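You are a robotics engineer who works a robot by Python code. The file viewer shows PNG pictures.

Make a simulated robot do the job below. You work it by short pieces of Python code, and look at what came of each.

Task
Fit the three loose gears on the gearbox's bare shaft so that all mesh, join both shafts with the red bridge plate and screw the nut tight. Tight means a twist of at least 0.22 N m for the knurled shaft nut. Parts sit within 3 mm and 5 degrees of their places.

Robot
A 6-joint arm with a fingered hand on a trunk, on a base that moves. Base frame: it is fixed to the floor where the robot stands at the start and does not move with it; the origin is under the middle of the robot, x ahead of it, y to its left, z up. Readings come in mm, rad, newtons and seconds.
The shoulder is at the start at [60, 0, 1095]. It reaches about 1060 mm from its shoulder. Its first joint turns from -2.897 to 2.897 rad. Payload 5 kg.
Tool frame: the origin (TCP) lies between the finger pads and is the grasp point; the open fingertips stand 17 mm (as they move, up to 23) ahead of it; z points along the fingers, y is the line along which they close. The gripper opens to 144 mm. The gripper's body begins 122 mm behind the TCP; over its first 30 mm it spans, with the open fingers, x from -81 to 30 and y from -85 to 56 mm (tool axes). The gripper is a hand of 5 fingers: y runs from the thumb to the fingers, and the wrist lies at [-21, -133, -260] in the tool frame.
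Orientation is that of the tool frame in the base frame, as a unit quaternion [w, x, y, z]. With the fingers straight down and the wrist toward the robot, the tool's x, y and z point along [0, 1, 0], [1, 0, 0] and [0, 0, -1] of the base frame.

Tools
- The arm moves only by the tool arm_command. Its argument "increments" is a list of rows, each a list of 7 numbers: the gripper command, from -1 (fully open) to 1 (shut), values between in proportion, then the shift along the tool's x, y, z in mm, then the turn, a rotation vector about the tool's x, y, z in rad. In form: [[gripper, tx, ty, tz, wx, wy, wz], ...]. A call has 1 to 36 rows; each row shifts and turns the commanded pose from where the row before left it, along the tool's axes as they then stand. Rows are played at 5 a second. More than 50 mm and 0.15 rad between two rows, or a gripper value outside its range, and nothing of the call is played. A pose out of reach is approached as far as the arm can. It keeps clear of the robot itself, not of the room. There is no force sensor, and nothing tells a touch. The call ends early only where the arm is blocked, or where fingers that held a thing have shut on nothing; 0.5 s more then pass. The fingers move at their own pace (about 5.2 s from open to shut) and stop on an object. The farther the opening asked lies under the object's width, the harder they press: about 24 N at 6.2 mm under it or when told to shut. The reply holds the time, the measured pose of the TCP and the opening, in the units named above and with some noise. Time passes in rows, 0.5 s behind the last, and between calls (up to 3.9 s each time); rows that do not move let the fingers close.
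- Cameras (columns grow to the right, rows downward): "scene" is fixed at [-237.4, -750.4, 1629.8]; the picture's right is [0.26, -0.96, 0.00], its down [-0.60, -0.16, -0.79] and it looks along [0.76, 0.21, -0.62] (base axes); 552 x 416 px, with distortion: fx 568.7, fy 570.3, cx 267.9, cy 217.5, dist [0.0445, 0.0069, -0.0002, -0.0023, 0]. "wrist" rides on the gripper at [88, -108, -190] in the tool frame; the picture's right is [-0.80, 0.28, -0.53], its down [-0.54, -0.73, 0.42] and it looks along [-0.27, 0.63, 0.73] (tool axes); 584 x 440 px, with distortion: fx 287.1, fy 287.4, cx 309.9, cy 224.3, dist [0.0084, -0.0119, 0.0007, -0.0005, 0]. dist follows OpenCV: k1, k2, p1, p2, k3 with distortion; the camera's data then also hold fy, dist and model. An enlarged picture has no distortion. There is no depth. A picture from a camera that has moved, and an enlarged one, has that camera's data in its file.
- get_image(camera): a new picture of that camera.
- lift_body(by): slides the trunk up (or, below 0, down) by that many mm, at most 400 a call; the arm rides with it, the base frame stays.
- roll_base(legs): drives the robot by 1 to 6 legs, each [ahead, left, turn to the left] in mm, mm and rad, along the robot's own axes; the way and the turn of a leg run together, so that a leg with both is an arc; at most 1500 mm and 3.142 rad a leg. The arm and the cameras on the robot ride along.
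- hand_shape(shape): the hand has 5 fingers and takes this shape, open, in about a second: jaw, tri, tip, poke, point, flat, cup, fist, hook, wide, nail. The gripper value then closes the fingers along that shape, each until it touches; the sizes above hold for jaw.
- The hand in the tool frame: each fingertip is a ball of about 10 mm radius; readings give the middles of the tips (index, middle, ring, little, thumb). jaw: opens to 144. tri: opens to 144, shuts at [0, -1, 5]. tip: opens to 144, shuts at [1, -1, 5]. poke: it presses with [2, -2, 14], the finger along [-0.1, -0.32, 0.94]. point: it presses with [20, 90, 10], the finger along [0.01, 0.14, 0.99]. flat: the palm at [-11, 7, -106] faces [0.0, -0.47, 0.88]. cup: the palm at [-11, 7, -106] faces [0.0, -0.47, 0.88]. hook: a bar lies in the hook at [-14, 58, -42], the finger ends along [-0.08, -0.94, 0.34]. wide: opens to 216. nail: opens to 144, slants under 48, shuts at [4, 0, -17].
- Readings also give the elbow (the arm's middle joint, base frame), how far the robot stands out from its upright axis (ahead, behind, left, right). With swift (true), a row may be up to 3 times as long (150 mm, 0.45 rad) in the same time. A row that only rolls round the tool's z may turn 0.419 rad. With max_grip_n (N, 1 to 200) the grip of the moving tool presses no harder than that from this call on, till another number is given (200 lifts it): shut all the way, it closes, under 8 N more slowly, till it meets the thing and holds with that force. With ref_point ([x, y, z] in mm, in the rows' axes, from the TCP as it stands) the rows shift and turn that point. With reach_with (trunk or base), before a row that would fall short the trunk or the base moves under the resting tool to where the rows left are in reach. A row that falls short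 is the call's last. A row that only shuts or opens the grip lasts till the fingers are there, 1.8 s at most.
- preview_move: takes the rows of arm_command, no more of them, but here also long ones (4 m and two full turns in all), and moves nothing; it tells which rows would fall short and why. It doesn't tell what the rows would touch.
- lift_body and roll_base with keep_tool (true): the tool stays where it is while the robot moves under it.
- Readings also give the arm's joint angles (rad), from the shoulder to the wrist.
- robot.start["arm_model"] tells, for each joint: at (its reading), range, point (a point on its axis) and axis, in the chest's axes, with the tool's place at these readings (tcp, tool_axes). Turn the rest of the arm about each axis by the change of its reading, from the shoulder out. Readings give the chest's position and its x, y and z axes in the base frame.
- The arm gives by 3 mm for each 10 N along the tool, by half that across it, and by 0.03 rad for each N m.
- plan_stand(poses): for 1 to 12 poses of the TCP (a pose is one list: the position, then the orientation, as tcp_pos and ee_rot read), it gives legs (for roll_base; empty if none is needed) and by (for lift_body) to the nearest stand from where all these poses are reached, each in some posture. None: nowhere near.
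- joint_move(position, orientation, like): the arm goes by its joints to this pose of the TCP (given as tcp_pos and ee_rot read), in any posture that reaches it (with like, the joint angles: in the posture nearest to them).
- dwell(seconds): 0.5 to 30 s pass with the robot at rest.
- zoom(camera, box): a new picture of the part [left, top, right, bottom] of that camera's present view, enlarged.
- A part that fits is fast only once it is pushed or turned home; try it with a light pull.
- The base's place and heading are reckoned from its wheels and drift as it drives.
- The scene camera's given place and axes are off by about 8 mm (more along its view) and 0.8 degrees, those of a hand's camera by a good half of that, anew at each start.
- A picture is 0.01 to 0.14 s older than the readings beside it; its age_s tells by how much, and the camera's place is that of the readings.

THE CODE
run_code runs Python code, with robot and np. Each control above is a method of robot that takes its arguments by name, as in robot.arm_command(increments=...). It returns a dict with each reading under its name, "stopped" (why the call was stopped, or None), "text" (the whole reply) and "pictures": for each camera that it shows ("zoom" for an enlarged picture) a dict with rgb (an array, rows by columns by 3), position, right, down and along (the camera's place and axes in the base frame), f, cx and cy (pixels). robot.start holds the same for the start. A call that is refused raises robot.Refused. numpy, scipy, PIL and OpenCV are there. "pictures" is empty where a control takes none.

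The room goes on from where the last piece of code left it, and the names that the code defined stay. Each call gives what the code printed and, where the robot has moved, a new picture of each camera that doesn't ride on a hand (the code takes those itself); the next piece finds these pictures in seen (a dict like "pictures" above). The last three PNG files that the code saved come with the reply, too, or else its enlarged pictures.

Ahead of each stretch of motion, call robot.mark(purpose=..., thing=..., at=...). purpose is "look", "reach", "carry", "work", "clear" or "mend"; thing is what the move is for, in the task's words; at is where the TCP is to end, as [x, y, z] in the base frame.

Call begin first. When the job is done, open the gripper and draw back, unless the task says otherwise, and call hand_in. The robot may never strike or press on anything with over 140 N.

Request:
begin()

```text
The code runs in /workdir/runs/start0.
time_s: 0.0
tcp_pos: [82.2, -465.7, 1109.1]
ee_rot: [-0.001, 0.707, 0.707, 0.001]
width: 143.7
shape: jaw
fingertips: [[9.7, 80.5, 5.1], [-16.0, 81.9, 5.8], [-39.0, 83.4, 0.2], [-61.1, 79.3, -25.5], [-0.7, -83.3, 3.0]]
joint angles: [1.796, 0.152, 0.0, 1.682, 0.066, 1.801, -2.468]
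elbow: [39.1, -89.7, 1437.5]
trunk travel left (down, up): [-504.0, 86.0]
robot x, y, heading: [-3.6, 3.2, -0.004]
stands out: [319.0, 319.0, 319.0, 555.0]
chest position: [0.0, -1.8, 1094.8]
chest axes: [[1.0, 0.0, 0.0006], [0.0, 1.0, 0.0009], [-0.0006, -0.0009, 1.0]]
at 0 s; pictures: scene
```

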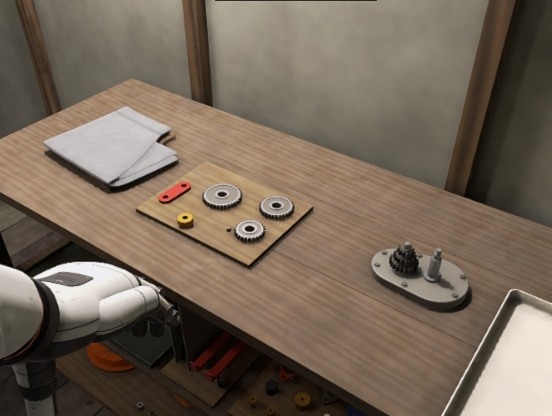

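```python
import numpy as np, cv2
from PIL import Image
print(robot.start.keys())
print(robot.start['arm_model'])
print({k:v for k,v in robot.start['pictures']['scene'].items() if k!='rgb'})
z1=robot.zoom(camera='scene',box=[130,150,320,280])
z2=robot.zoom(camera='scene',box=[360,225,480,315])
print({k:v for k,v in z1['pictures']['zoom'].items() if k!='rgb'}, z1['pictures']['zoom']['rgb'].shape)
w=robot.get_image(camera='wrist')
print({k:v for k,v in w['pictures']['wrist'].items() if k!='rgb'})
Image.fromarray(z1['pictures']['zoom']['rgb']).save('z1.png')
Image.fromarray(z2['pictures']['zoom']['rgb']).save('z2.png')
Image.fromarray(w['pictures']['wrist']['rgb']).save('w.png')
```

```text
dict_keys(['stopped', 'text', 'time_s', 'tcp_pos', 'ee_rot', 'width', 'shape', 'fingertips', 'joint angles', 'elbow', 'trunk travel left (down, up)', 'robot x, y, heading', 'stands out', 'chest position', 'chest axes', 'pictures', 'arm_model'])
{'at': [1.79507, 0.15184, 0.0, 1.6825, 0.06632, 1.80101, -2.46842], 'range': [[-2.86234, 2.86234], [-1.46608, 2.05949], [0.0, 0.0], [0.03491, 2.56563], [-2.86234, 2.86234], [-2.86234, 2.86234], [-3.00197, 3.00197]], 'point': [[60.5, 0.8, -171.4], [60.6, 1.0, 0.2], [57.1, -14.6, 105.1], [40.3, -88.6, 344.0], [9.8, -222.1, 347.8], [-50.1, -484.8, 275.4], [-8.0, -484.9, 219.4]], 'axis': [[-0.0006, -0.0009, -1.0], [0.975, -0.2224, -0.0003], [0.0, 0.0, 0.0], [0.975, -0.2224, -0.0003], [-0.2149, -0.9415, -0.2595], [0.7316, -0.6776, -0.0746], [0.6012, -0.001, -0.7991]], 'slides': [False, False, False, False, False, False, False], 'tcp': [83.0, -463.8, 15.0], 'tool_axes': [[0.0007, 1.0, -0.0007], [1.0, -0.0007, -0.0007], [-0.0007, -0.0007, -1.0]]}
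{'position': array([-237.4, -750.4, 1629.8]), 'right': array([ 0.2626, -0.9649,  0.    ]), 'down': array([-0.5974, -0.1626, -0.7853]), 'along': array([ 0.7577,  0.2062, -0.6191]), 'f': 568.7, 'cx': 267.9, 'cy': 217.5, 'fy': 570.3, 'dist': array([ 0.0445,  0.0069, -0.0002, -0.0023,  0.    ]), 'model': 'radial', 'age_s': 0.032}
{'position': array([-237.4, -750.4, 1629.8]), 'right': array([ 0.2626, -0.9649,  0.    ]), 'down': array([-0.5974, -0.1626, -0.7853]), 'along': array([ 0.7577,  0.2062, -0.6191]), 'f': 1657.1, 'cx': 400.2, 'cy': 215.7, 'age_s': 0.032} (417, 552, 3)
{'position': array([ -26.7, -379. , 1298.2]), 'right': array([ 0.284 , -0.7969,  0.5333]), 'down': array([-0.7256, -0.5421, -0.4237]), 'along': array([ 0.6268, -0.2666, -0.7322]), 'f': 287.1, 'cx': 309.9, 'cy': 224.3, 'fy': 287.4, 'dist': array([ 0.0084, -0.0119,  0.0007, -0.0005,  0.    ]), 'model': 'radial', 'age_s': 0.042}
at 0 s; pictures: z1.png, z2.png, w.png
```

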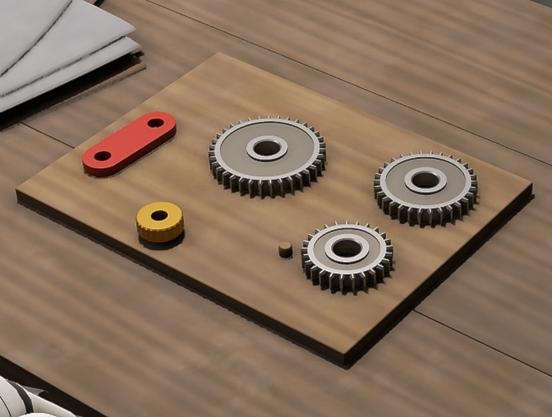

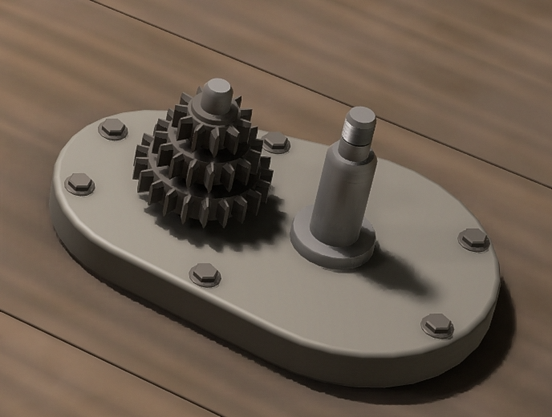

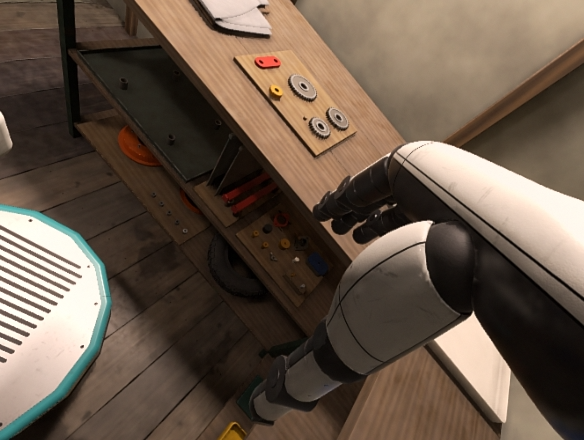

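```python
def Z(cam,box,name=None):
    p=robot.zoom(camera=cam,box=box)['pictures']['zoom']
    if name: Image.fromarray(p['rgb']).save(name)
    return p
def up(p,name,s=2):
    im=cv2.resize(p['rgb'],None,fx=s,fy=s,interpolation=cv2.INTER_CUBIC); Image.fromarray(im).save(name)
S1=z1['pictures']['zoom']; S2=z2['pictures']['zoom']
W1=Z('wrist',[225,45,365,160]); up(W1,'a.png')
S3=Z('scene',[380,232,460,292]); up(S3,'b.png')
up(S1,'c.png')
for p in (W1,S3): print({k:v for k,v in p.items() if k!='rgb'},p['rgb'].shape)
```

```text
{'position': array([ -26.7, -379. , 1298.2]), 'right': array([ 0.284 , -0.7969,  0.5333]), 'down': array([-0.7256, -0.5421, -0.4237]), 'along': array([ 0.6268, -0.2666, -0.7322]), 'f': 1106.7, 'cx': 349.2, 'cy': 690.4, 'age_s': 0.042} (443, 584, 3)
{'position': array([-237.4, -750.4, 1629.8]), 'right': array([ 0.2626, -0.9649,  0.    ]), 'down': array([-0.5974, -0.1626, -0.7853]), 'along': array([ 0.7577,  0.2062, -0.6191]), 'f': 3945.4, 'cx': -777.2, 'cy': -98.8, 'age_s': 0.032} (417, 552, 3)
at 0 s; pictures: a.png, b.png, c.png
```

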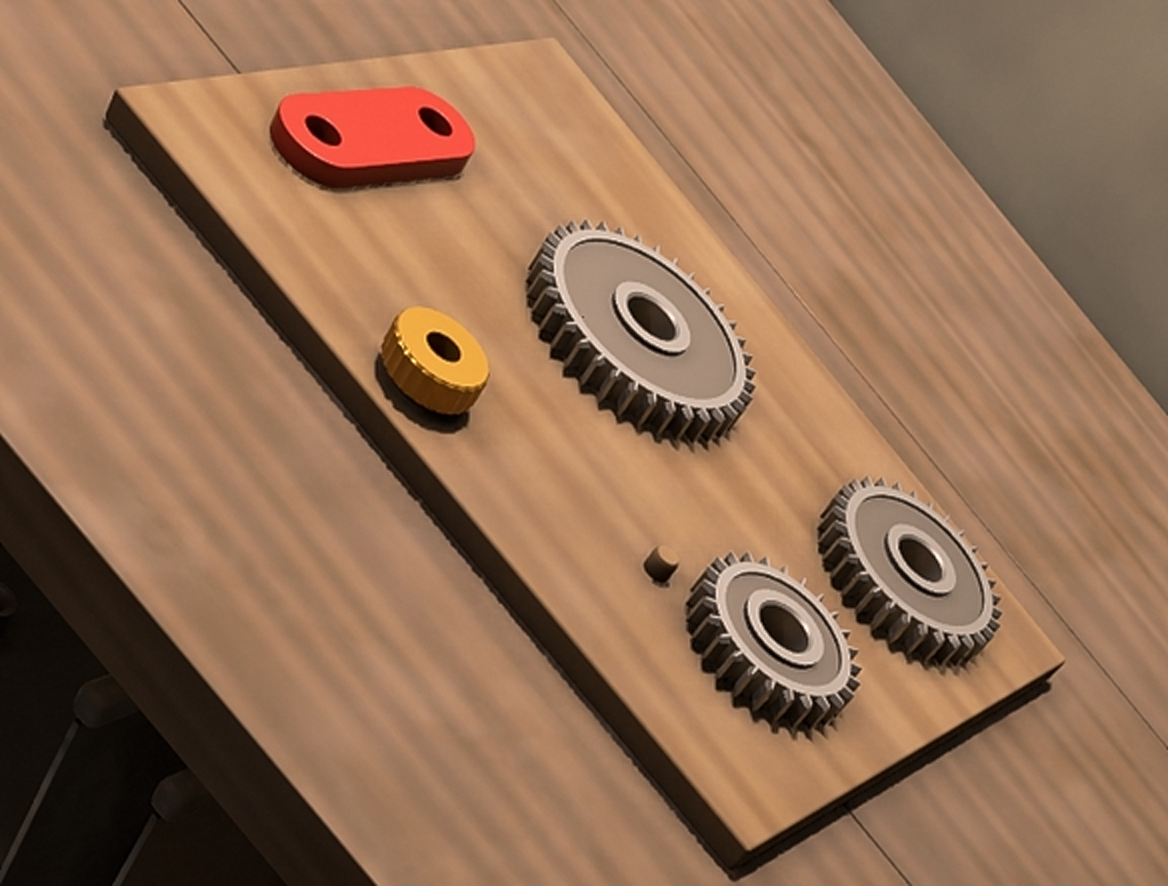

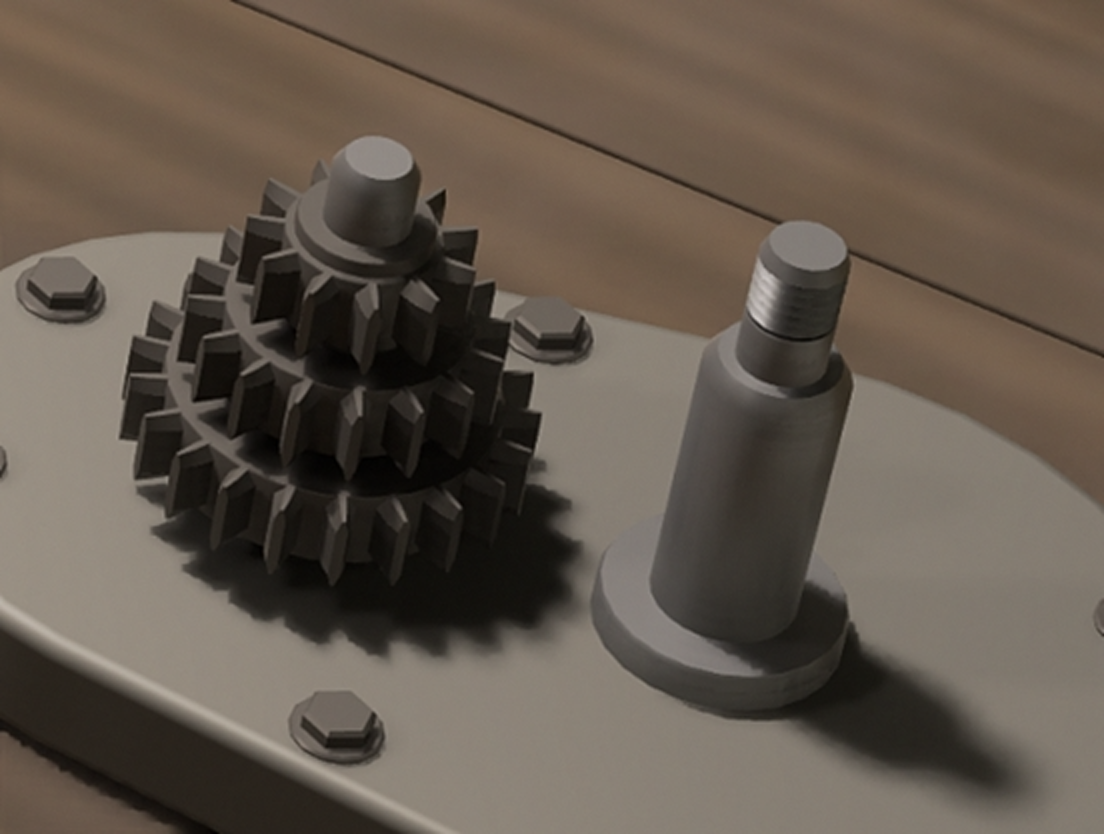

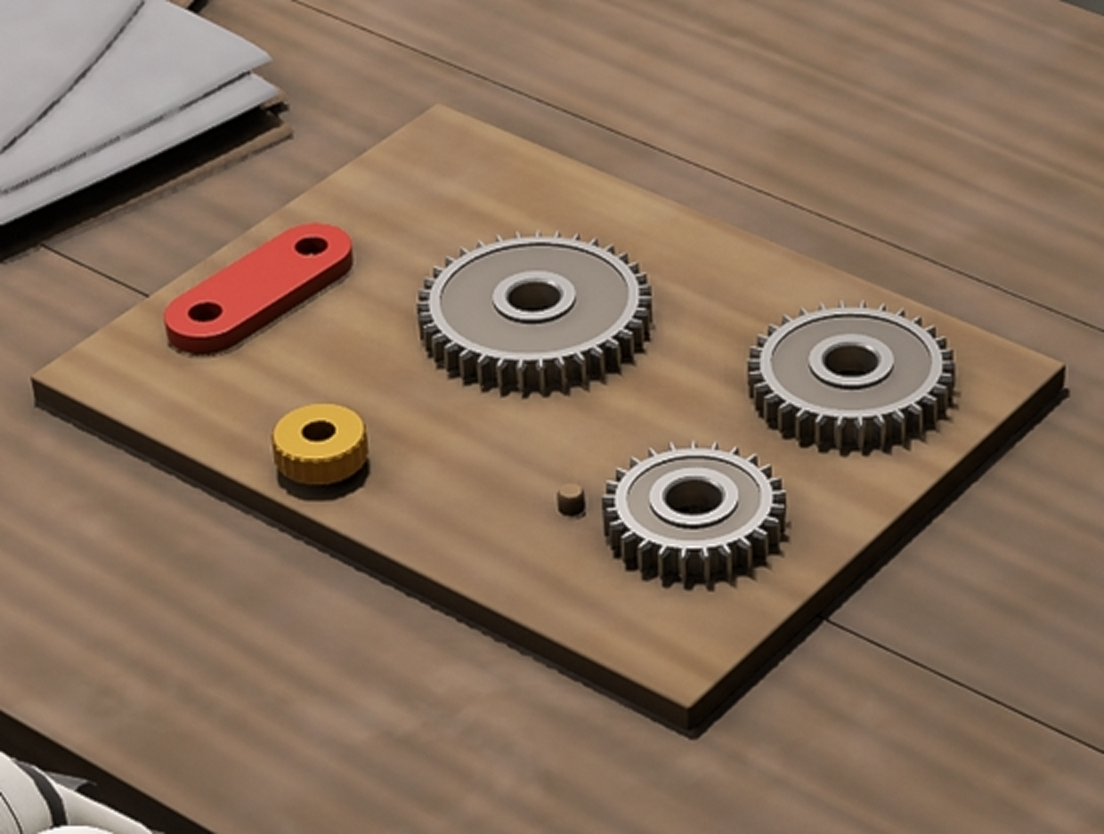

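```python
from scipy.spatial.transform import Rotation as Rot
np.set_printoptions(precision=2,suppress=True,linewidth=160)
def ray(p,u,v,s=1):
    u=(u+0.5)/s-0.5; v=(v+0.5)/s-0.5
    if 'dist' in p:
        K=np.array([[p['f'],0,p['cx']],[0,p['fy'],p['cy']],[0,0,1]])
        x,y=cv2.undistortPoints(np.array([[[u,v]]],float),K,np.array(p['dist']))[0,0]
    else: x,y=(u-p['cx'])/p['f'],(v-p['cy'])/p['f']
    d=x*np.array(p['right'])+y*np.array(p['down'])+np.array(p['along'])
    return np.array(p['position'],float),d/np.linalg.norm(d)
def tri(rays):
    A=np.zeros((3,3));b=np.zeros(3)
    for o,d in rays:
        M=np.eye(3)-np.outer(d,d);A+=M;b+=M@o
    X=np.linalg.solve(A,b)
    return X,[np.linalg.norm(np.cross(X-o,d)) for o,d in rays]
def onz(p,u,v,z,s=1):
    o,d=ray(p,u,v,s);return o+d*(z-o[2])/d[2]
def proj(p,X,s=1):
    X=np.atleast_2d(X)-np.array(p['position'])
    x=X@np.array(p['right']);y=X@np.array(p['down']);z=X@np.array(p['along'])
    if 'dist' in p:
        K=np.array([[p['f'],0,p['cx']],[0,p['fy'],p['cy']],[0,0,1]])
        uv=cv2.projectPoints(np.c_[x,y,z],np.zeros(3),np.zeros(3),K,np.array(p['dist']))[0][:,0]
    else: uv=np.c_[x/z*p['f']+p['cx'],y/z*p['f']+p['cy']]
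    return (uv+0.5)*s-0.5
pts={'L':((534,295),(652,316)),'M':((851,359),(921,558)),'S':((694,495),(785,626)),'nut':((319,431),(443,346)),'h1':((204,311),(323,129)),'h2':((311,245),(435,121)),
'c1':((32,378),(117,89)),'c2':((440,103),(555,38)),'c3':((1065,366),(1064,661)),'c4':((689,709),(747,850)),'peg':((571,491),(664,558))}
for k,(a,b) in pts.items():
    print(k,*tri([ray(S1,*a,2),ray(W1,*b,2)]))
```

```text
L [ 759.72 -369.8   861.03] [np.float64(0.2783571950288617), np.float64(0.2783571950291522)]
M [ 753.55 -500.93  859.38] [np.float64(0.608371299454772), np.float64(0.6083712994545342)]
S [ 658.44 -466.06  859.77] [np.float64(0.18135195182843664), np.float64(0.18135195182868857)]
nut [ 653.36 -321.44  864.  ] [np.float64(0.17397319378759293), np.float64(0.17397319378762902)]
h1 [ 717.97 -246.88  859.31] [np.float64(0.06800226728815108), np.float64(0.06800226728813746)]
h2 [ 772.87 -269.91  857.81] [np.float64(0.31973886901209336), np.float64(0.3197388690123481)]
c1 [ 671.42 -193.63  850.45] [np.float64(0.562811851533406), np.float64(0.5628118515333357)]
c2 [ 901.37 -277.68  847.6 ] [np.float64(0.5200560773361994), np.float64(0.5200560773361488)]
c3 [ 791.72 -578.04  843.39] [np.float64(0.6576905564026971), np.float64(0.6576905564030174)]
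c4 [ 564.89 -491.86  844.17] [np.float64(0.33623607513119097), np.float64(0.33623607513135023)]
peg [ 657.   -418.89  852.13] [np.float64(0.6164450441353132), np.float64(0.6164450441352254)]
at 0 s; pictures: none, as the robot has not moved
```

```python
SC=robot.start['pictures']['scene']
for z in (835,):
    for uv in [(0,196),(100,252),(240,332),(380,412),(132,79),(552,228),(513,290),(445,412)]:
        print(uv,onz(SC,*uv,z))
for z in (845,850,855,860):
    print(z,'collar',onz(S3,718,628,z,2),'bolt',onz(S3,336,727,z,2))
for z in (900,910,920,930,940):
    print(z,'bare top',onz(S3,807,246,z,2),'fixed top',onz(S3,378,157,z,2))
# diameters
def wid(p,a,b,z,s=2): return np.linalg.norm(onz(p,*a,z,s)-onz(p,*b,z,s))
print('L',wid(S1,(416,298),(654,298),860),'M',wid(S1,(748,362),(957,362),859),'S',wid(S1,(602,498),(788,498),859),'nut',wid(S1,(272,435),(367,435),864))
print('bore',wid(S1,(507,295),(562,295),860),wid(S1,(665,495),(724,495),860),'nut hole',wid(S1,(302,431),(336,431),864),'plate hole',wid(S1,(187,311),(222,311),858))
print('shaft',wid(S3,(650,580),(800,595),865),'thread',wid(S3,(755,262),(849,270),925),'pin',wid(S3,(329,180),(419,186),915))
```

```text
(0, 196) [648.96 140.02 835.  ]
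(100, 252) [ 531.54 -178.41  835.  ]
(240, 332) [ 402.54 -524.42  835.  ]
(380, 412) [ 307.24 -784.82  835.  ]
(132, 79) [1315.83  127.08  835.  ]
(552, 228) [  862.86 -1095.45   835.  ]
(513, 290) [  642.06 -1002.35   835.  ]
(445, 412) [ 334.64 -882.76  835.  ]
845 collar [ 625.32 -849.58  845.  ] bolt [ 591.07 -798.9   845.  ]
850 collar [ 619.83 -848.94  850.  ] bolt [ 585.79 -798.59  850.  ]
855 collar [ 614.33 -848.31  855.  ] bolt [ 580.51 -798.28  855.  ]
860 collar [ 608.84 -847.68  860.  ] bolt [ 575.23 -797.97  860.  ]
900 bare top [ 645.94 -851.23  900.  ] fixed top [ 649.49 -792.04  900.  ]
910 bare top [ 633.83 -849.85  910.  ] fixed top [ 637.33 -791.47  910.  ]
920 bare top [ 621.73 -848.46  920.  ] fixed top [ 625.18 -790.9   920.  ]
930 bare top [ 609.63 -847.08  930.  ] fixed top [ 613.03 -790.33  930.  ]
940 bare top [ 597.52 -845.7   940.  ] fixed top [ 600.88 -789.76  940.  ]
L 94.11538515760056 M 80.67211037685068 S 68.1495101646794 nut 35.4146107634463
bore 21.77570712681268 21.613476686796467 nut hole 12.694113601532417 plate hole 13.804063985025321
shaft 20.395173986100218 thread 12.349357083345257 pin 12.233772842862974
at 0 s; pictures: none, as the robot has not moved
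```

```python
W0=w['pictures']['wrist']
for uv in [(128,0),(230,137),(340,255),(311,439),(368,381),(425,345),(500,424),(510,380),(580,439)]:
    print(uv,onz(W0,*uv,835))
print('floor', onz(W0,233,425,0), onz(W0,110,290,250), onz(W0,262,352,0), onz(W0,75,135,0), onz(W0,245,400,0))
a=Z('wrist',[170,230,450,440]); up(a,'a.png')
b=Z('scene',[0,200,300,416]); up(b,'b.png')
c=Z('scene',[260,200,552,416]); up(c,'c.png')
```

```text
(128, 0) [609.91  38.1  835.  ]
(230, 137) [ 446.57 -305.39  835.  ]
(340, 255) [ 345.06 -640.94  835.  ]
(311, 439) [  11.97 -677.46  835.  ]
(368, 381) [ 130.2  -770.49  835.  ]
(425, 345) [ 263.68 -919.8   835.  ]
(500, 424) [  187.12 -1186.42   835.  ]
(510, 380) [  312.76 -1256.07   835.  ]
(580, 439) [  270.78 -1603.68   835.  ]
floor [  24.   -857.77    0.  ] [ 204.34 -236.15  250.  ] [ 305.23 -860.7     0.  ] [750.32 314.84   0.  ] [ 114.22 -867.02    0.  ]
at 0 s; pictures: a.png, b.png, c.png
```

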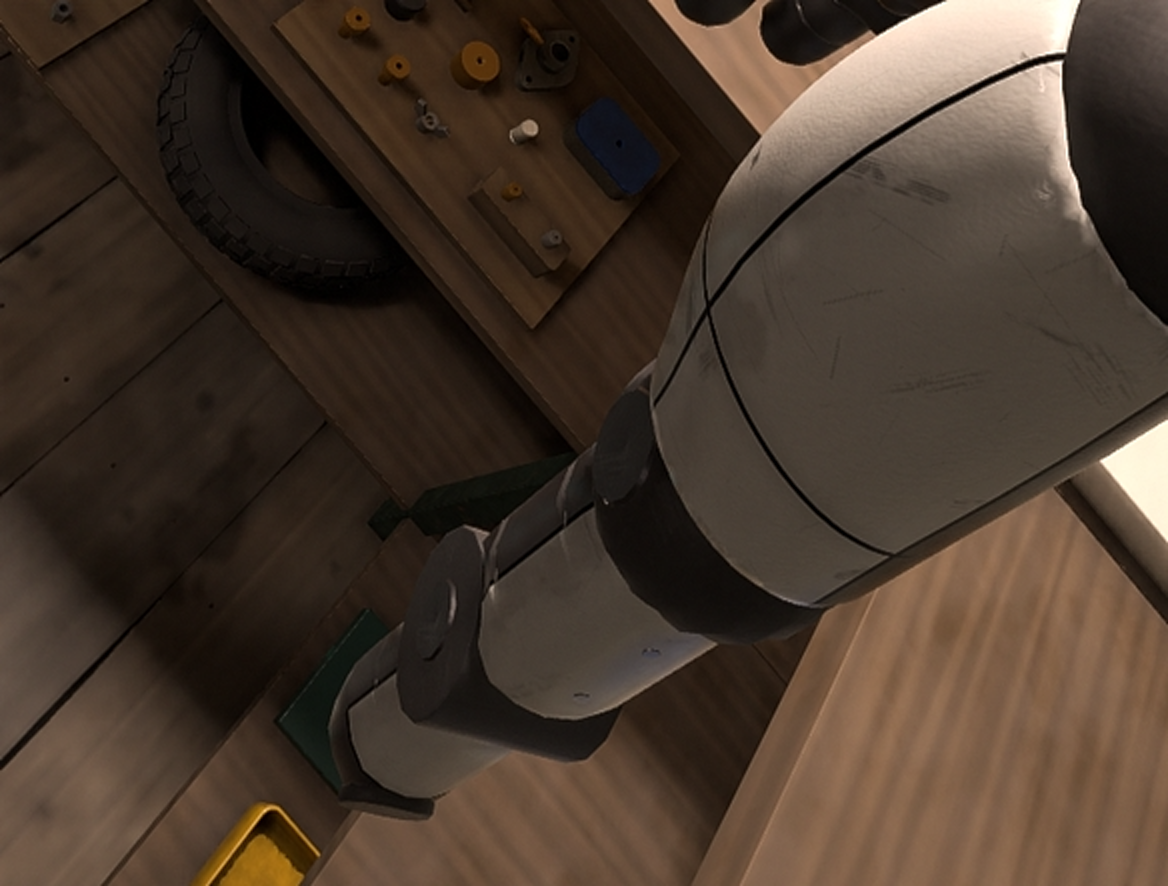

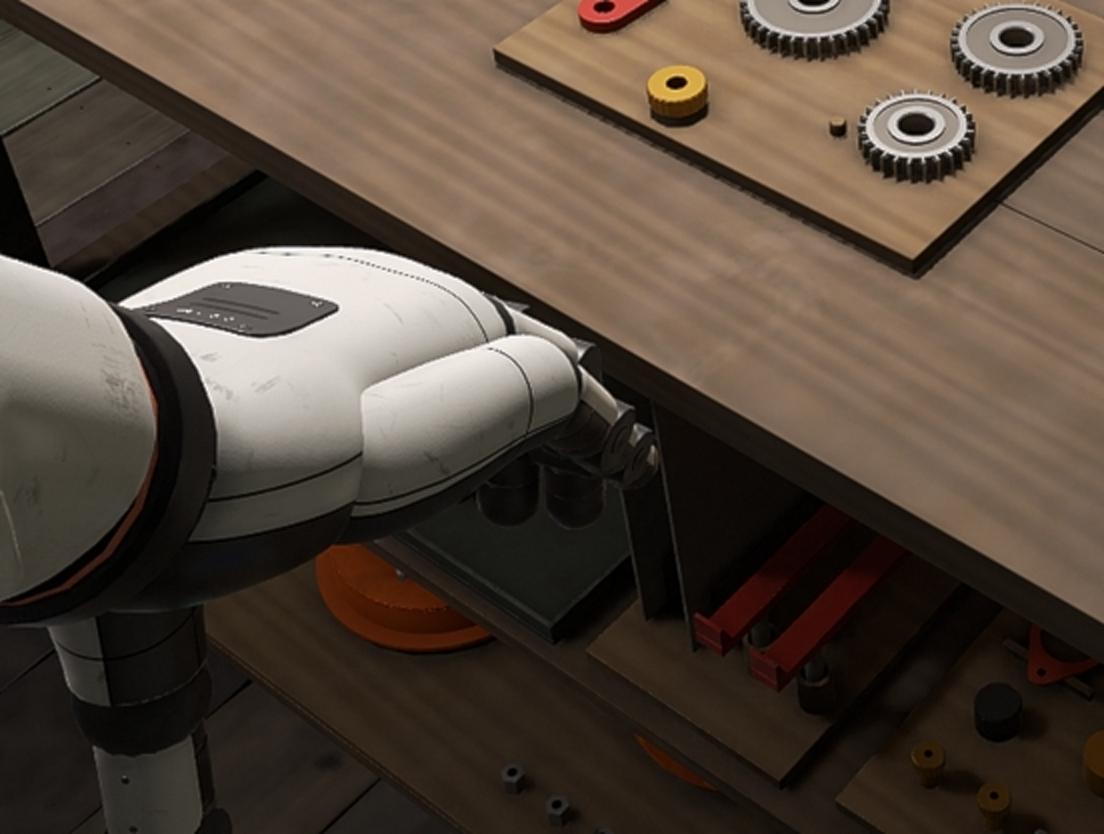

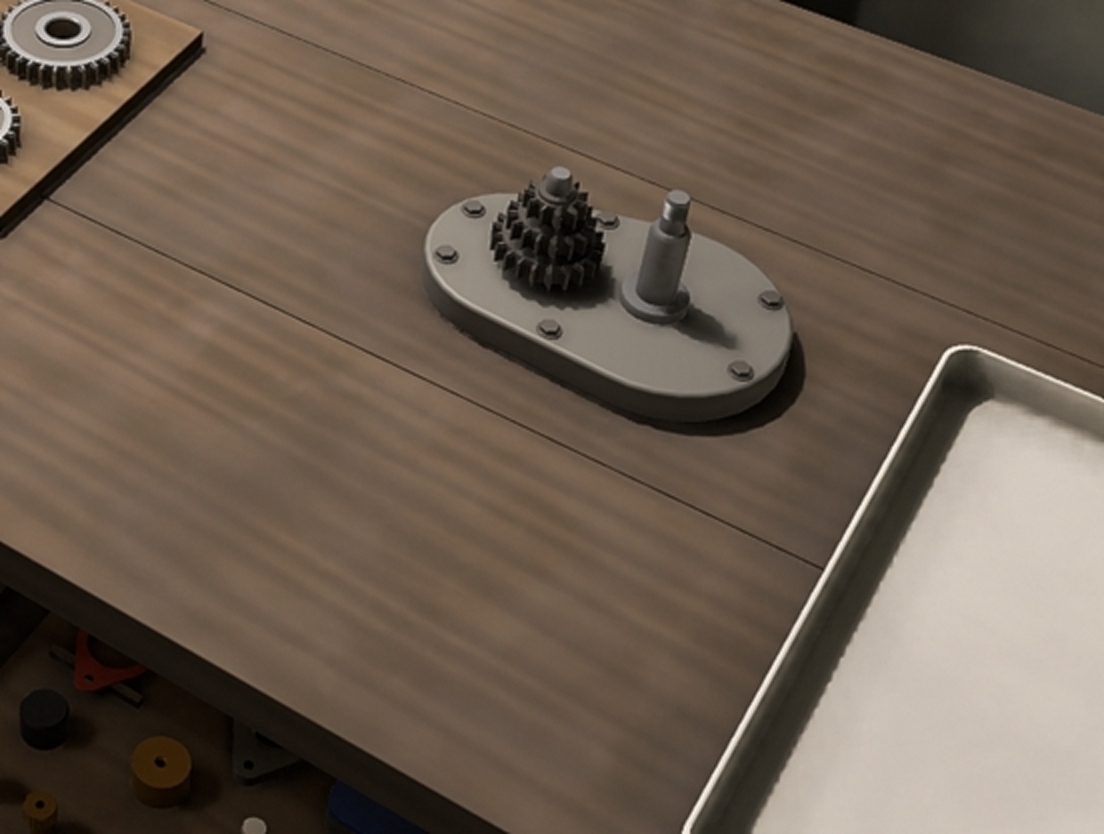

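```python
print(onz(a,870,598,835,2),onz(a,738,885,835,2))
AM=robot.start['arm_model']
def Rdown(yaw):
    c,s=np.cos(yaw),np.sin(yaw)
    return np.array([[-s,c,0],[c,s,0],[0,0,-1]]).T
def quat(R):
    q=Rot.from_matrix(R).as_quat(); return [q[3],q[0],q[1],q[2]]
def Rq(q): return Rot.from_quat([q[1],q[2],q[3],q[0]]).as_matrix()
def fk(q):
    R=np.eye(3);t=np.zeros(3)
    for i in range(7):
        ax=np.array(AM['axis'][i]); 
        if not ax.any(): continue
        p=np.array(AM['point'][i]);Ri=Rot.from_rotvec(ax/np.linalg.norm(ax)*(q[i]-AM['at'][i])).as_matrix()
        t=t+R@(p-Ri@p);R=R@Ri
    return R@np.array(AM['tcp'])+t, R@np.array(AM['tool_axes']).T
from scipy.optimize import least_squares
idx=[0,1,3,4,5,6];lo=np.array(AM['range'])[idx,0];hi=np.array(AM['range'])[idx,1]
def ik(P,R,stand,q0):
    Rc=Rot.from_euler('z',stand[3]).as_matrix();Pc=Rc.T@(np.array(P)-np.array(stand[:3]));Rt=Rc.T@R
    def f(x):
        q=np.zeros(7);q[idx]=x;p,r=fk(q);return np.r_[p-Pc,300*Rot.from_matrix(r.T@Rt).as_rotvec()]
    s=least_squares(f,np.clip(np.array(q0)[idx],lo+1e-3,hi-1e-3),bounds=(lo,hi));q=np.zeros(7);q[idx]=s.x
    return q,np.linalg.norm(s.fun)
D=np.radians
poses=[([658,-466,860],-20),([753,-501,860],-20),([760,-370,860],-20),([653,-321,860],-20),([745,-258,860],67),([610,-847,870],-20),([610,-847,970],-20),([610,-847,925],50),([610,-847,925],-90)]
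print(robot.plan_stand(poses=[list(map(float,p))+list(map(float,quat(Rdown(D(y))))) for p,y in poses])['text'])
for stand in ([60,-330,1095,0],[60,-330,1000,0]):
    print(stand)
    for p,y in poses+[([745,-258,860],-113)]:
        print(p,y,*ik(p,Rdown(D(y)),stand,[0.3,0.3,0,1.4,0,0.5,-1]))
```

```text
[ 154.49 -793.73  835.  ] [  28.21 -745.91  835.  ]
legs: [[75.0, -375.0, 0.0]]
by: 0.0
[60, -330, 1095, 0]
[658, -466, 860] -20 [ 0.27  0.29  0.    2.2  -1.41  0.06  1.45] 4.370017808811036e-13
[753, -501, 860] -20 [ 0.28  0.51  0.    1.86 -0.32  0.16  0.29] 2.771966766171841e-13
[760, -370, 860] -20 [ 0.03  0.48  0.    1.91 -1.02  0.27  1.13] 2.4168025487128127e-12
[653, -321, 860] -20 [-0.08  0.25  0.    2.25 -1.52  0.3   1.72] 5.661481232022113e-13
[745, -258, 860] 67 [ 0.1   0.67  0.    1.58  0.57  1.02 -2.1 ] 1.8465589503093173e-13
[610, -847, 870] -20 [ 0.94  0.69  0.    1.52  0.63  0.58 -1.35] 3.076309309733741e-13
[610, -847, 970] -20 [ 0.94  0.56  0.    1.46  0.4   0.76 -1.18] 2.9783335257603306e-13
[610, -847, 925] 50 [ 0.99  1.26  0.    0.36 -0.1   2.1  -2.55] 2.6443168918097997e-13
[610, -847, 925] -90 [ 0.69  0.61  0.    1.5  -0.99  0.86  1.16] 6.884453066748312e-13
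[745, -258, 860] -113 [-0.3   0.92  0.    1.13 -1.07  1.87  1.8 ] 2.9622027486430263e-13
[60, -330, 1000, 0]
[658, -466, 860] -20 [ 0.27  0.11  0.    2.15 -0.27  0.29  0.18] 1.8746640204080606e-13
[753, -501, 860] -20 [ 0.29  0.35  0.    1.81 -0.21  0.38  0.06] 4.5225983425210066e-13
[760, -370, 860] -20 [ 0.03  0.32  0.    1.86 -0.64  0.45  0.63] 4.689809348256766e-13
[653, -321, 860] -20 [-0.08  0.06  0.    2.2  -0.86  0.44  0.96] 3.964441478007413e-13
[745, -258, 860] 67 [ 0.1   0.54  0.    1.53  0.43  1.18 -1.99] 2.670990491570326e-13
[610, -847, 870] -20 [ 0.94  0.57  0.    1.46  0.41  0.75 -1.19] 4.827833087721947e-13
[610, -847, 970] -20 [ 0.94  0.49  0.    1.33  0.22  0.96 -1.09] 3.131169290735835e-13
[610, -847, 925] 50 [ 0.99  1.22  0.    0.21 -0.21  2.33 -2.58] 10.814248416800018
[610, -847, 925] -90 [ 0.69  0.51  0.    1.41 -0.92  1.03  0.94] 5.065192644222566e-13
[745, -258, 860] -113 [-0.3   0.82  0.    1.07 -1.19  2.08  1.62] 4.485105718952825e-13
at 0 s; pictures: scene
```

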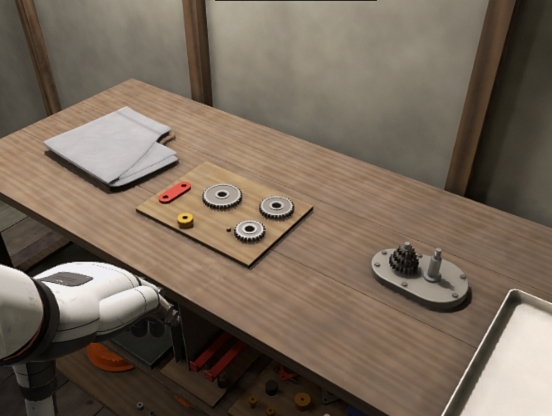

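```python
for h in (1095,950,880):
    stand=[60,-350,h,0];print(h)
    q=[0.9,0.7,0,1.4,0.5,1,-2]
    for y in range(45,-166,-30):
        q,e=ik([610,-847,925],Rdown(D(y)),stand,q);print(y,q,round(e,1))
    for p,y in poses[:5]:
        print(p,y,*ik(p,Rdown(D(y)),stand,[0.3,0.3,0,1.4,0,0.5,-1]))
```

```text
1095
45 [ 0.98  1.04  0.    0.76  0.07  1.81 -2.43] 0.0
15 [ 0.99  0.77  0.    1.23  0.39  1.22 -1.93] 0.0
-15 [ 0.94  0.59  0.    1.53  0.53  0.71 -1.37] 0.0
-45 [ 0.83  0.51  0.    1.67  0.    0.37 -0.22] 0.0
-75 [ 0.71  0.53  0.    1.64 -0.88  0.62  0.98] 0.0
-105 [ 0.63  0.65  0.    1.44 -1.06  1.11  1.33] 0.0
-135 [ 0.6   0.85  0.    1.09 -1.14  1.65  1.44] 0.0
-165 [ 0.63  1.2   0.    0.47 -1.41  2.39  1.29] 0.0
[658, -466, 860] -20 [ 0.22  0.28  0.    2.21 -1.52  0.09  1.58] 2.3851678631559716e-13
[753, -501, 860] -20 [ 0.25  0.49  0.    1.88 -0.49  0.16  0.49] 3.8701768927984825e-13
[760, -370, 860] -20 [-0.01  0.48  0.    1.91 -1.06  0.29  1.19] 5.23917419733427e-12
[653, -321, 860] -20 [-0.13  0.26  0.    2.25 -1.49  0.33  1.72] 3.236234476341179e-13
[745, -258, 860] 67 [ 0.07  0.67  0.    1.58  0.59  1.   -2.07] 1.0720116051178261e-11
950
45 [ 0.98  1.15  0.    0.21 -0.21  2.36 -2.47] 1.2
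15 [ 0.98  1.22  0.    0.03 -0.14  2.15 -1.86] 44.8
-15 [ 0.93  1.19  0.    0.03 -0.25  1.95 -1.26] 86.6
-45 [ 0.83  1.16  0.    0.03 -0.57  1.88 -0.66] 109.5
-75 [ 0.71  1.17  0.    0.03 -1.    1.99 -0.13] 104.1
-105 [ 0.63  1.2   0.    0.03 -1.41  2.25  0.24] 73.0
-135 [ 0.6   1.23  0.    0.03 -1.77  2.62  0.43] 27.5
-165 [ 0.62  1.1   0.    0.3  -1.87  2.86  0.76] 18.7
[658, -466, 860] -20 [ 0.22  0.02  0.    2.11 -0.32  0.44  0.18] 3.2442647900805887e-13
[753, -501, 860] -20 [ 0.25  0.28  0.    1.78 -0.27  0.51  0.08] 1.7721878842075616e-13
[760, -370, 860] -20 [-0.01  0.26  0.    1.81 -0.6   0.58  0.55] 8.579563396377622e-12
[653, -321, 860] -20 [-0.13 -0.01  0.    2.14 -0.76  0.58  0.8 ] 2.2644394499658954e-12
[745, -258, 860] 67 [ 0.07  0.49  0.    1.48  0.37  1.24 -1.91] 2.6825961381597583e-13
880
45 [ 0.98  1.06  0.    0.21 -0.24  2.42 -2.47] 19.6
15 [ 0.98  1.13  0.    0.03 -0.17  2.21 -1.85] 25.8
-15 [ 0.93  1.09  0.    0.03 -0.28  2.01 -1.26] 66.3
-45 [ 0.83  1.07  0.    0.03 -0.6   1.95 -0.69] 88.1
-75 [ 0.71  1.07  0.    0.03 -1.03  2.05 -0.19] 83.1
-105 [ 0.63  1.11  0.    0.03 -1.45  2.3   0.16] 53.2
-135 [ 0.6   0.83  0.    0.6  -1.46  2.25  0.83] 0.0
-165 [ 0.62  0.98  0.    0.37 -1.89  2.86  0.73] 38.6
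[658, -466, 860] -20 [ 0.22 -0.06  0.    2.01 -0.31  0.64  0.06] 7.685936108556358e-13
[753, -501, 860] -20 [ 0.25  0.22  0.    1.68 -0.29  0.69 -0.01] 2.829463307342922e-13
[760, -370, 860] -20 [-0.01  0.19  0.    1.71 -0.55  0.75  0.38] 3.096157324995825e-13
[653, -321, 860] -20 [-0.13 -0.09  0.    2.04 -0.67  0.76  0.58] 4.89424697646803e-13
[745, -258, 860] 67 [ 0.07  0.44  0.    1.38  0.27  1.39 -1.85] 2.785743407962898e-13
at 0 s; pictures: none, as the robot has not moved
```

```python
robot.mark(purpose='reach',thing='small gear',at=[142,-816,1000])
r=robot.roll_base(legs=[[62,-350,0]]);print(r['text'])
w=robot.get_image(camera='wrist');WA=w['pictures']['wrist'];up(WA,'a.png')
def zat(cam,X,half,name=None,full=None):
    if full is None: full=robot.get_image(camera=cam)['pictures'][cam]
    u,v=proj(full,X)[0];H,W=full['rgb'].shape[:2];hv=half*H/W
    u=np.clip(u,half,W-half);v=np.clip(v,hv,H-hv)
    p=Z(cam,[int(round(u-half)),int(round(v-hv)),int(round(u+half)),int(round(v+hv))])
    if name: up(p,name)
    return p
GA=zat('wrist',[615,-820,885],49,'b.png',WA)
```

```text
time_s: 2.3
tcp_pos: [138.6, -808.3, 1109.0]
ee_rot: [-0.001, 0.711, 0.703, 0.001]
width: 143.7
shape: jaw
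fingertips: [[9.7, 80.5, 5.1], [-16.0, 81.9, 5.8], [-39.0, 83.4, 0.2], [-61.1, 79.3, -25.5], [-0.7, -83.3, 3.0]]
joint angles: [1.796, 0.15, 0.0, 1.684, 0.065, 1.803, -2.468]
elbow: [102.7, -436.8, 1438.0]
trunk travel left (down, up): [-504.0, 86.0]
robot x, y, heading: [62.2, -343.8, -0.014]
stands out: [319.0, 319.0, 319.0, 553.0]
chest position: [61.3, -344.4, 1094.8]
chest axes: [[0.9999, -0.0112, 0.0006], [0.0112, 0.9999, 0.0005], [-0.0006, -0.0005, 1.0]]
at 2 s; pictures: scene, a.png, b.png
```

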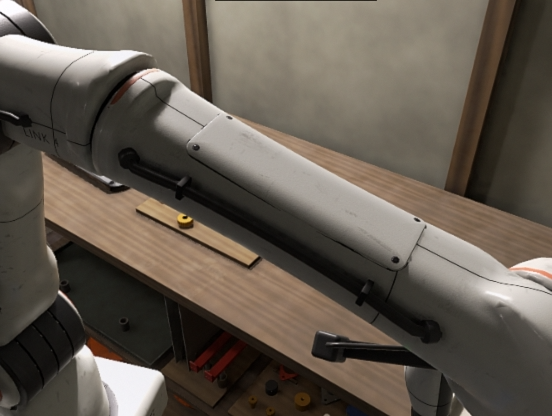

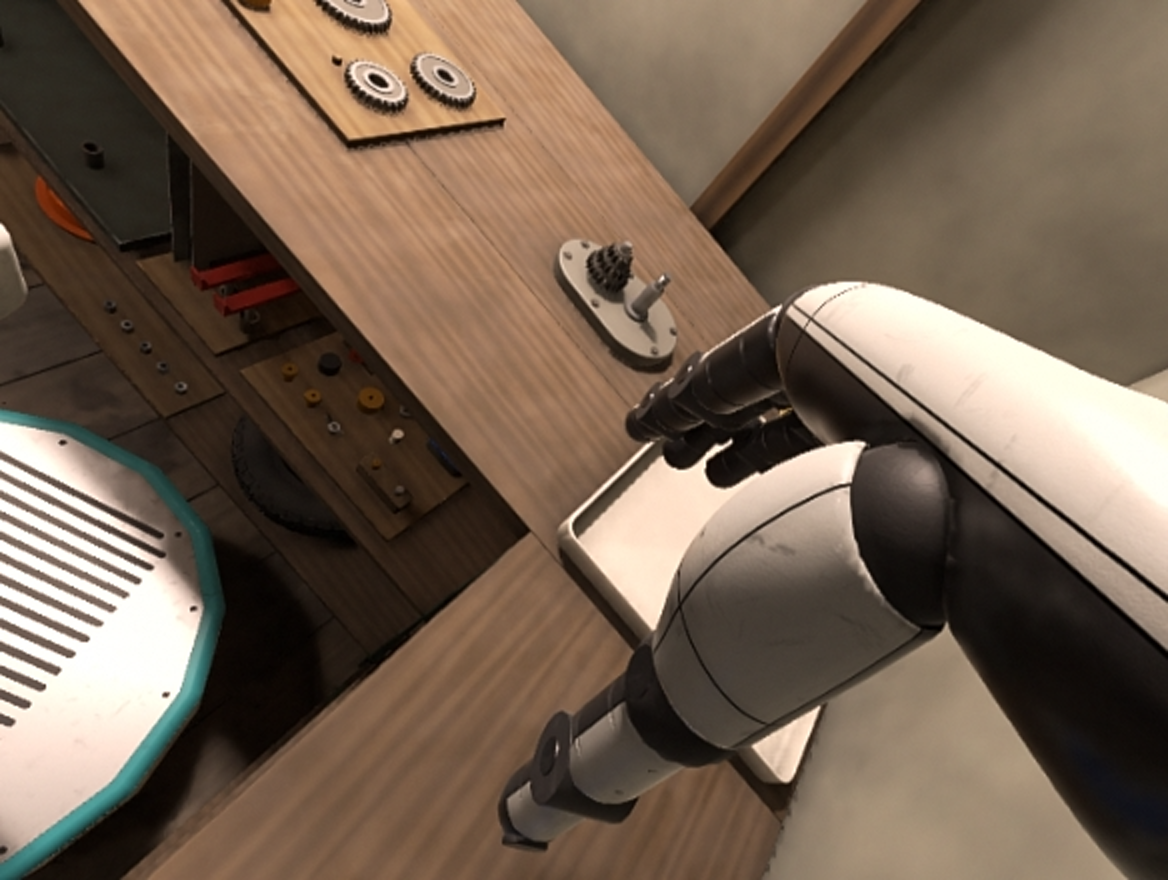

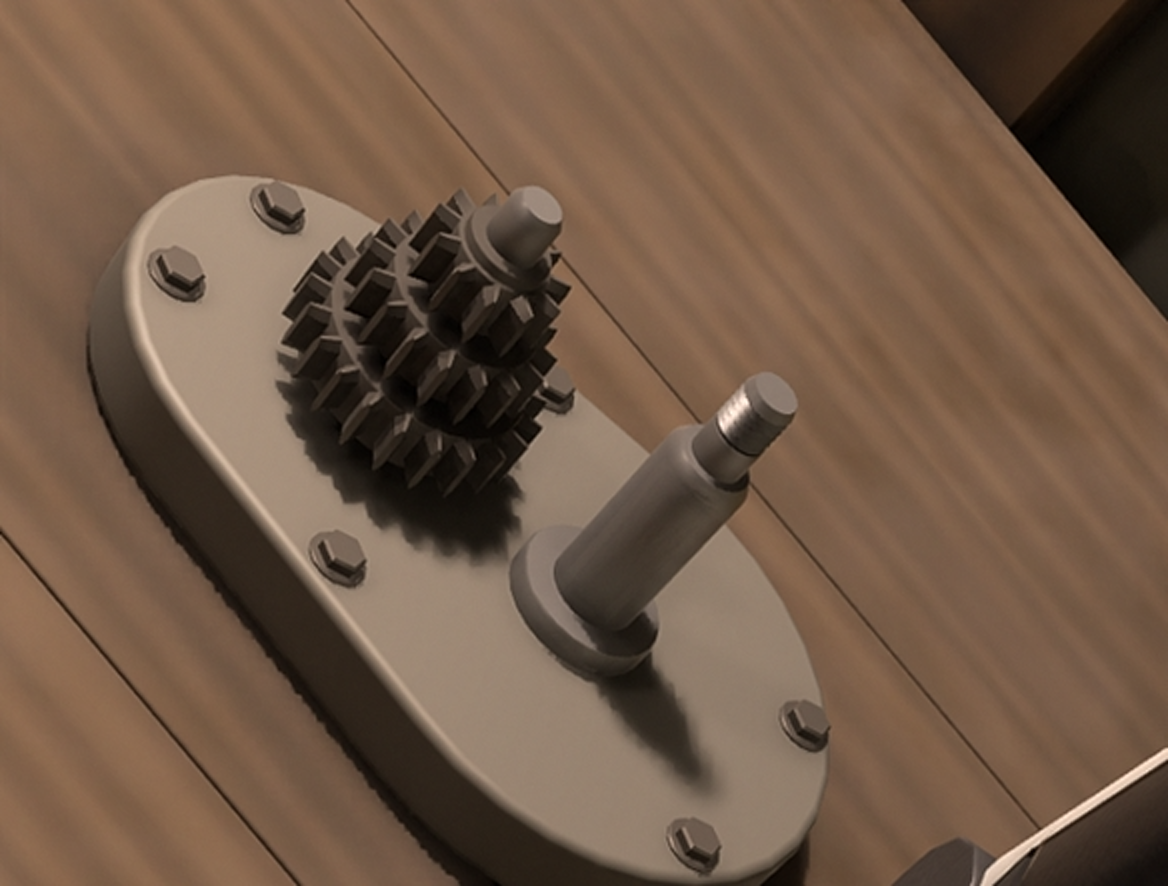

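```python
BA_=Z('wrist',[160,5,258,79]);up(BA_,'a.png')
from scipy.spatial.transform import Slerp
class St: pass
C=St()
def sync(r):
    C.p=np.array(r['tcp_pos'],float);C.R=Rq(r['ee_rot']);C.r=r
def gv(wd): return float(np.clip(1-2*wd/144.,-1,1))
def mkrows(way,p=None,R=None):
    # way: list of (pos,R,grip,step_mm[,step_rad])
    p=C.p.copy() if p is None else p;R=C.R.copy() if R is None else R;rows=[]
    for wp in way:
        P,Rt,g,st=wp[:4];sr=wp[4] if len(wp)>4 else 0.14
        P=np.array(P,float);rv=Rot.from_matrix(R.T@Rt).as_rotvec()
        n=max(1,int(np.ceil(max(np.linalg.norm(P-p)/st,np.linalg.norm(rv)/sr))))
        dp=(P-p)/n
        for i in range(n):
            rows.append([float(g)]+list(map(float,R.T@dp))+list(map(float,rv/n)))
            R=R@Rot.from_rotvec(rv/n).as_matrix()
        p=P
    return rows,p,R
def yawof(R): return np.degrees(np.arctan2(R[1,1],R[0,1]))
def go(way,**kw):
    rows,p,R=mkrows(way)
    r=robot.arm_command(increments=rows,**kw)
    C.p,C.R,C.r=p,R,r
    Rm=Rq(r['ee_rot'])
    print('t',r['time_s'],'rows',len(rows),'cmd',p,'meas',r['tcp_pos'],'err',np.array(r['tcp_pos'])-p,'roterr(deg)',np.degrees(Rot.from_matrix(Rm@R.T).as_rotvec()),'w',r['width'],'stop',r['stopped'])
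    return r
r=robot.lift_body(by=-105);print(r['text'])
rs=[robot.get_image(camera='wrist') for i in range(4)]
print(rs[0].keys())
for x in rs: print(x.get('time_s'),x.get('tcp_pos'),x.get('ee_rot'),x['pictures']['wrist']['position'],x['pictures']['wrist']['along']*1000)
WB=rs[-1]['pictures']['wrist']
GB=zat('wrist',[615,-820,885],49,'b.png',WB)
```

```text
time_s: 4.2
tcp_pos: [139.0, -810.1, 1003.6]
ee_rot: [0.0, 0.711, 0.703, 0.001]
width: 143.7
shape: jaw
fingertips: [[9.7, 80.5, 5.1], [-16.0, 81.9, 5.8], [-39.0, 83.4, 0.2], [-61.1, 79.3, -25.5], [-0.7, -83.3, 3.0]]
joint angles: [1.796, 0.152, 0.0, 1.682, 0.066, 1.803, -2.47]
elbow: [100.2, -431.2, 1336.2]
trunk travel left (down, up): [-399.0, 191.0]
robot x, y, heading: [62.2, -343.8, -0.014]
stands out: [319.0, 319.0, 319.0, 554.0]
chest position: [61.2, -345.3, 989.3]
chest axes: [[0.9999, -0.0113, 0.0006], [0.0113, 0.9999, 0.0009], [-0.0006, -0.0009, 1.0]]
dict_keys(['stopped', 'text', 'taken', 'pictures'])
None None None [  32.1 -722.1 1194.6] [ 624.5 -273.2 -731.7]
None None None [  32.1 -722.1 1194.6] [ 624.5 -273.2 -731.7]
None None None [  32.1 -722.1 1194.6] [ 624.5 -273.2 -731.7]
None None None [  32.1 -722.1 1194.6] [ 624.5 -273.2 -731.7]
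at 4 s; pictures: scene, a.png, b.png
```

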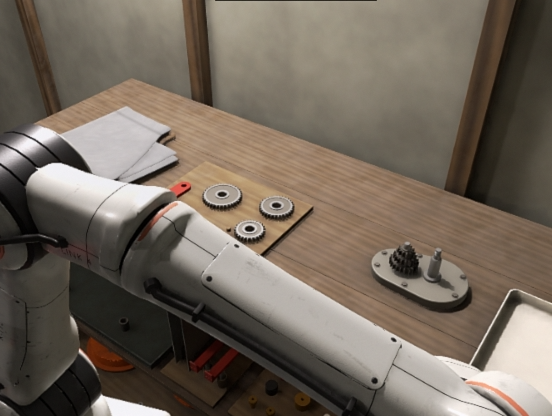

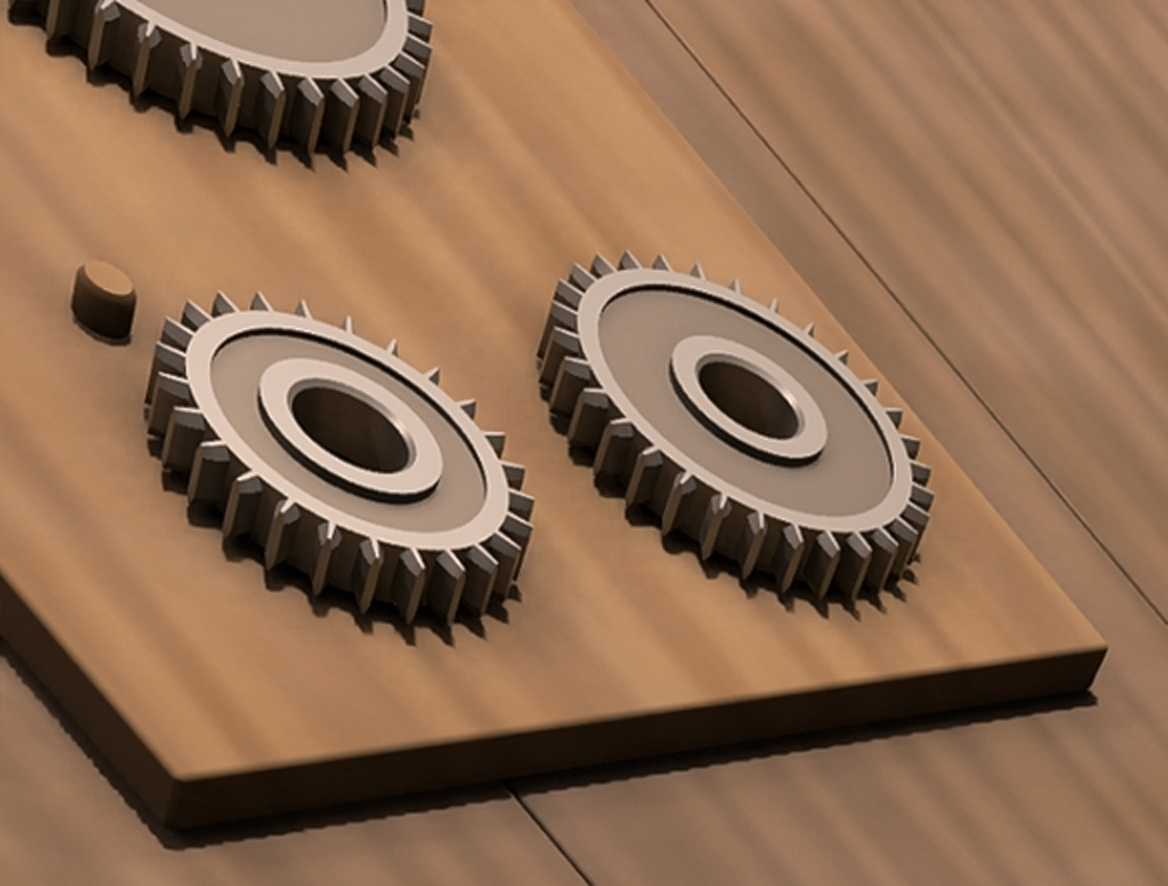

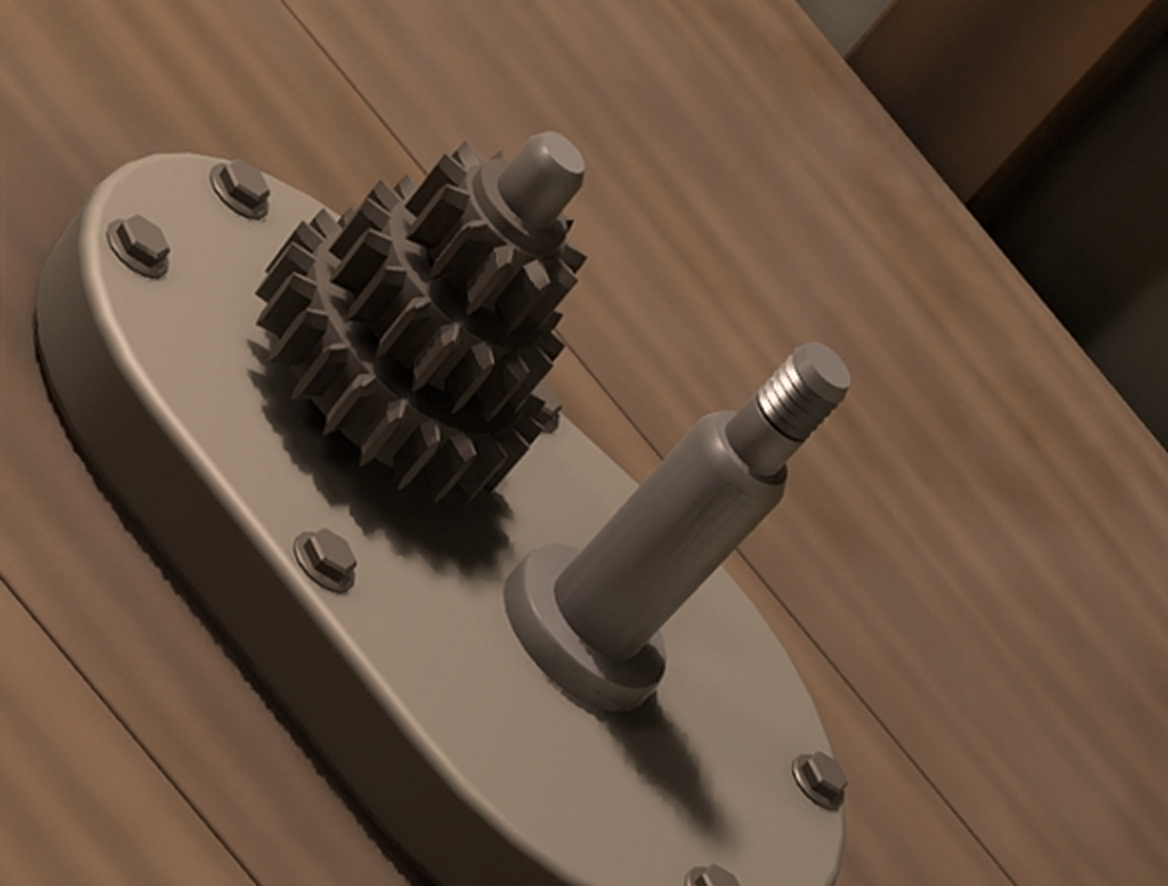

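```python
BB_=zat('wrist',[700,-480,860],49,None,WB)
robot.mark(purpose='reach',thing='small gear',at=[658,-466,865])
r=robot.hand_shape(shape='tri');print(r['text']);sync(r)
r=go([([320,-775,1003],Rdown(D(-6)),gv(125),48),([480,-690,995],Rdown(D(-13)),gv(110),48)])
print(r['text'],r['pictures'].keys())
WC=robot.get_image(camera='wrist')['pictures']['wrist'];up(WC,'a.png')
GC=zat('wrist',[615,-820,885],80,'b.png',WC)
BC=zat('wrist',[700,-480,860],80,'c.png',WC)
```

```text
time_s: 5.0
tcp_pos: [138.9, -810.3, 1003.6]
ee_rot: [0.0, 0.711, 0.703, 0.001]
width: 142.3
shape: tri
fingertips: [[11.7, 81.2, 5.1], [-12.9, 81.9, 6.6], [-36.3, -9.9, -74.9], [-51.6, -12.5, -79.2], [-0.7, -83.3, 3.0]]
joint angles: [1.796, 0.152, 0.0, 1.682, 0.066, 1.801, -2.468]
elbow: [99.0, -430.4, 1334.9]
trunk travel left (down, up): [-399.0, 191.0]
robot x, y, heading: [62.2, -343.8, -0.014]
stands out: [319.0, 319.0, 319.0, 554.0]
chest position: [61.2, -345.3, 989.2]
chest axes: [[0.9999, -0.0113, 0.0006], [0.0113, 0.9999, 0.0009], [-0.0006, -0.0009, 1.0]]
t 7.3 rows 8 cmd [ 480. -690.  995.] meas [480.1, -689.6, 994.5] err [ 0.1  0.4 -0.5] roterr(deg) [ 0.18  0.14 -0.16] w 109.0 stop None
time_s: 7.3
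tcp_pos: [480.1, -689.6, 994.5]
ee_rot: [-0.002, 0.783, 0.621, 0.0]
width: 109.0
shape: tri
fingertips: [[11.2, 65.2, 4.7], [-13.2, 64.8, 6.2], [-35.3, -9.9, -78.2], [-52.4, -11.5, -86.8], [0.0, -66.2, 4.3]]
joint angles: [0.974, -0.105, 0.0, 1.993, 0.323, 0.986, -1.323]
elbow: [121.4, -348.0, 1350.3]
joints allow a turn about the tool's z of: [3.316, -1.396]
trunk travel left (down, up): [-399.0, 191.0]
robot x, y, heading: [62.2, -343.8, -0.014]
stands out: [522.0, 319.0, 319.0, 436.0]
chest position: [62.7, -344.7, 991.0]
chest axes: [[0.9999, -0.0113, -0.0002], [0.0113, 0.9999, 0.0004], [0.0002, -0.0004, 1.0]] dict_keys([])
at 7 s; pictures: scene, a.png, b.png, c.png
```

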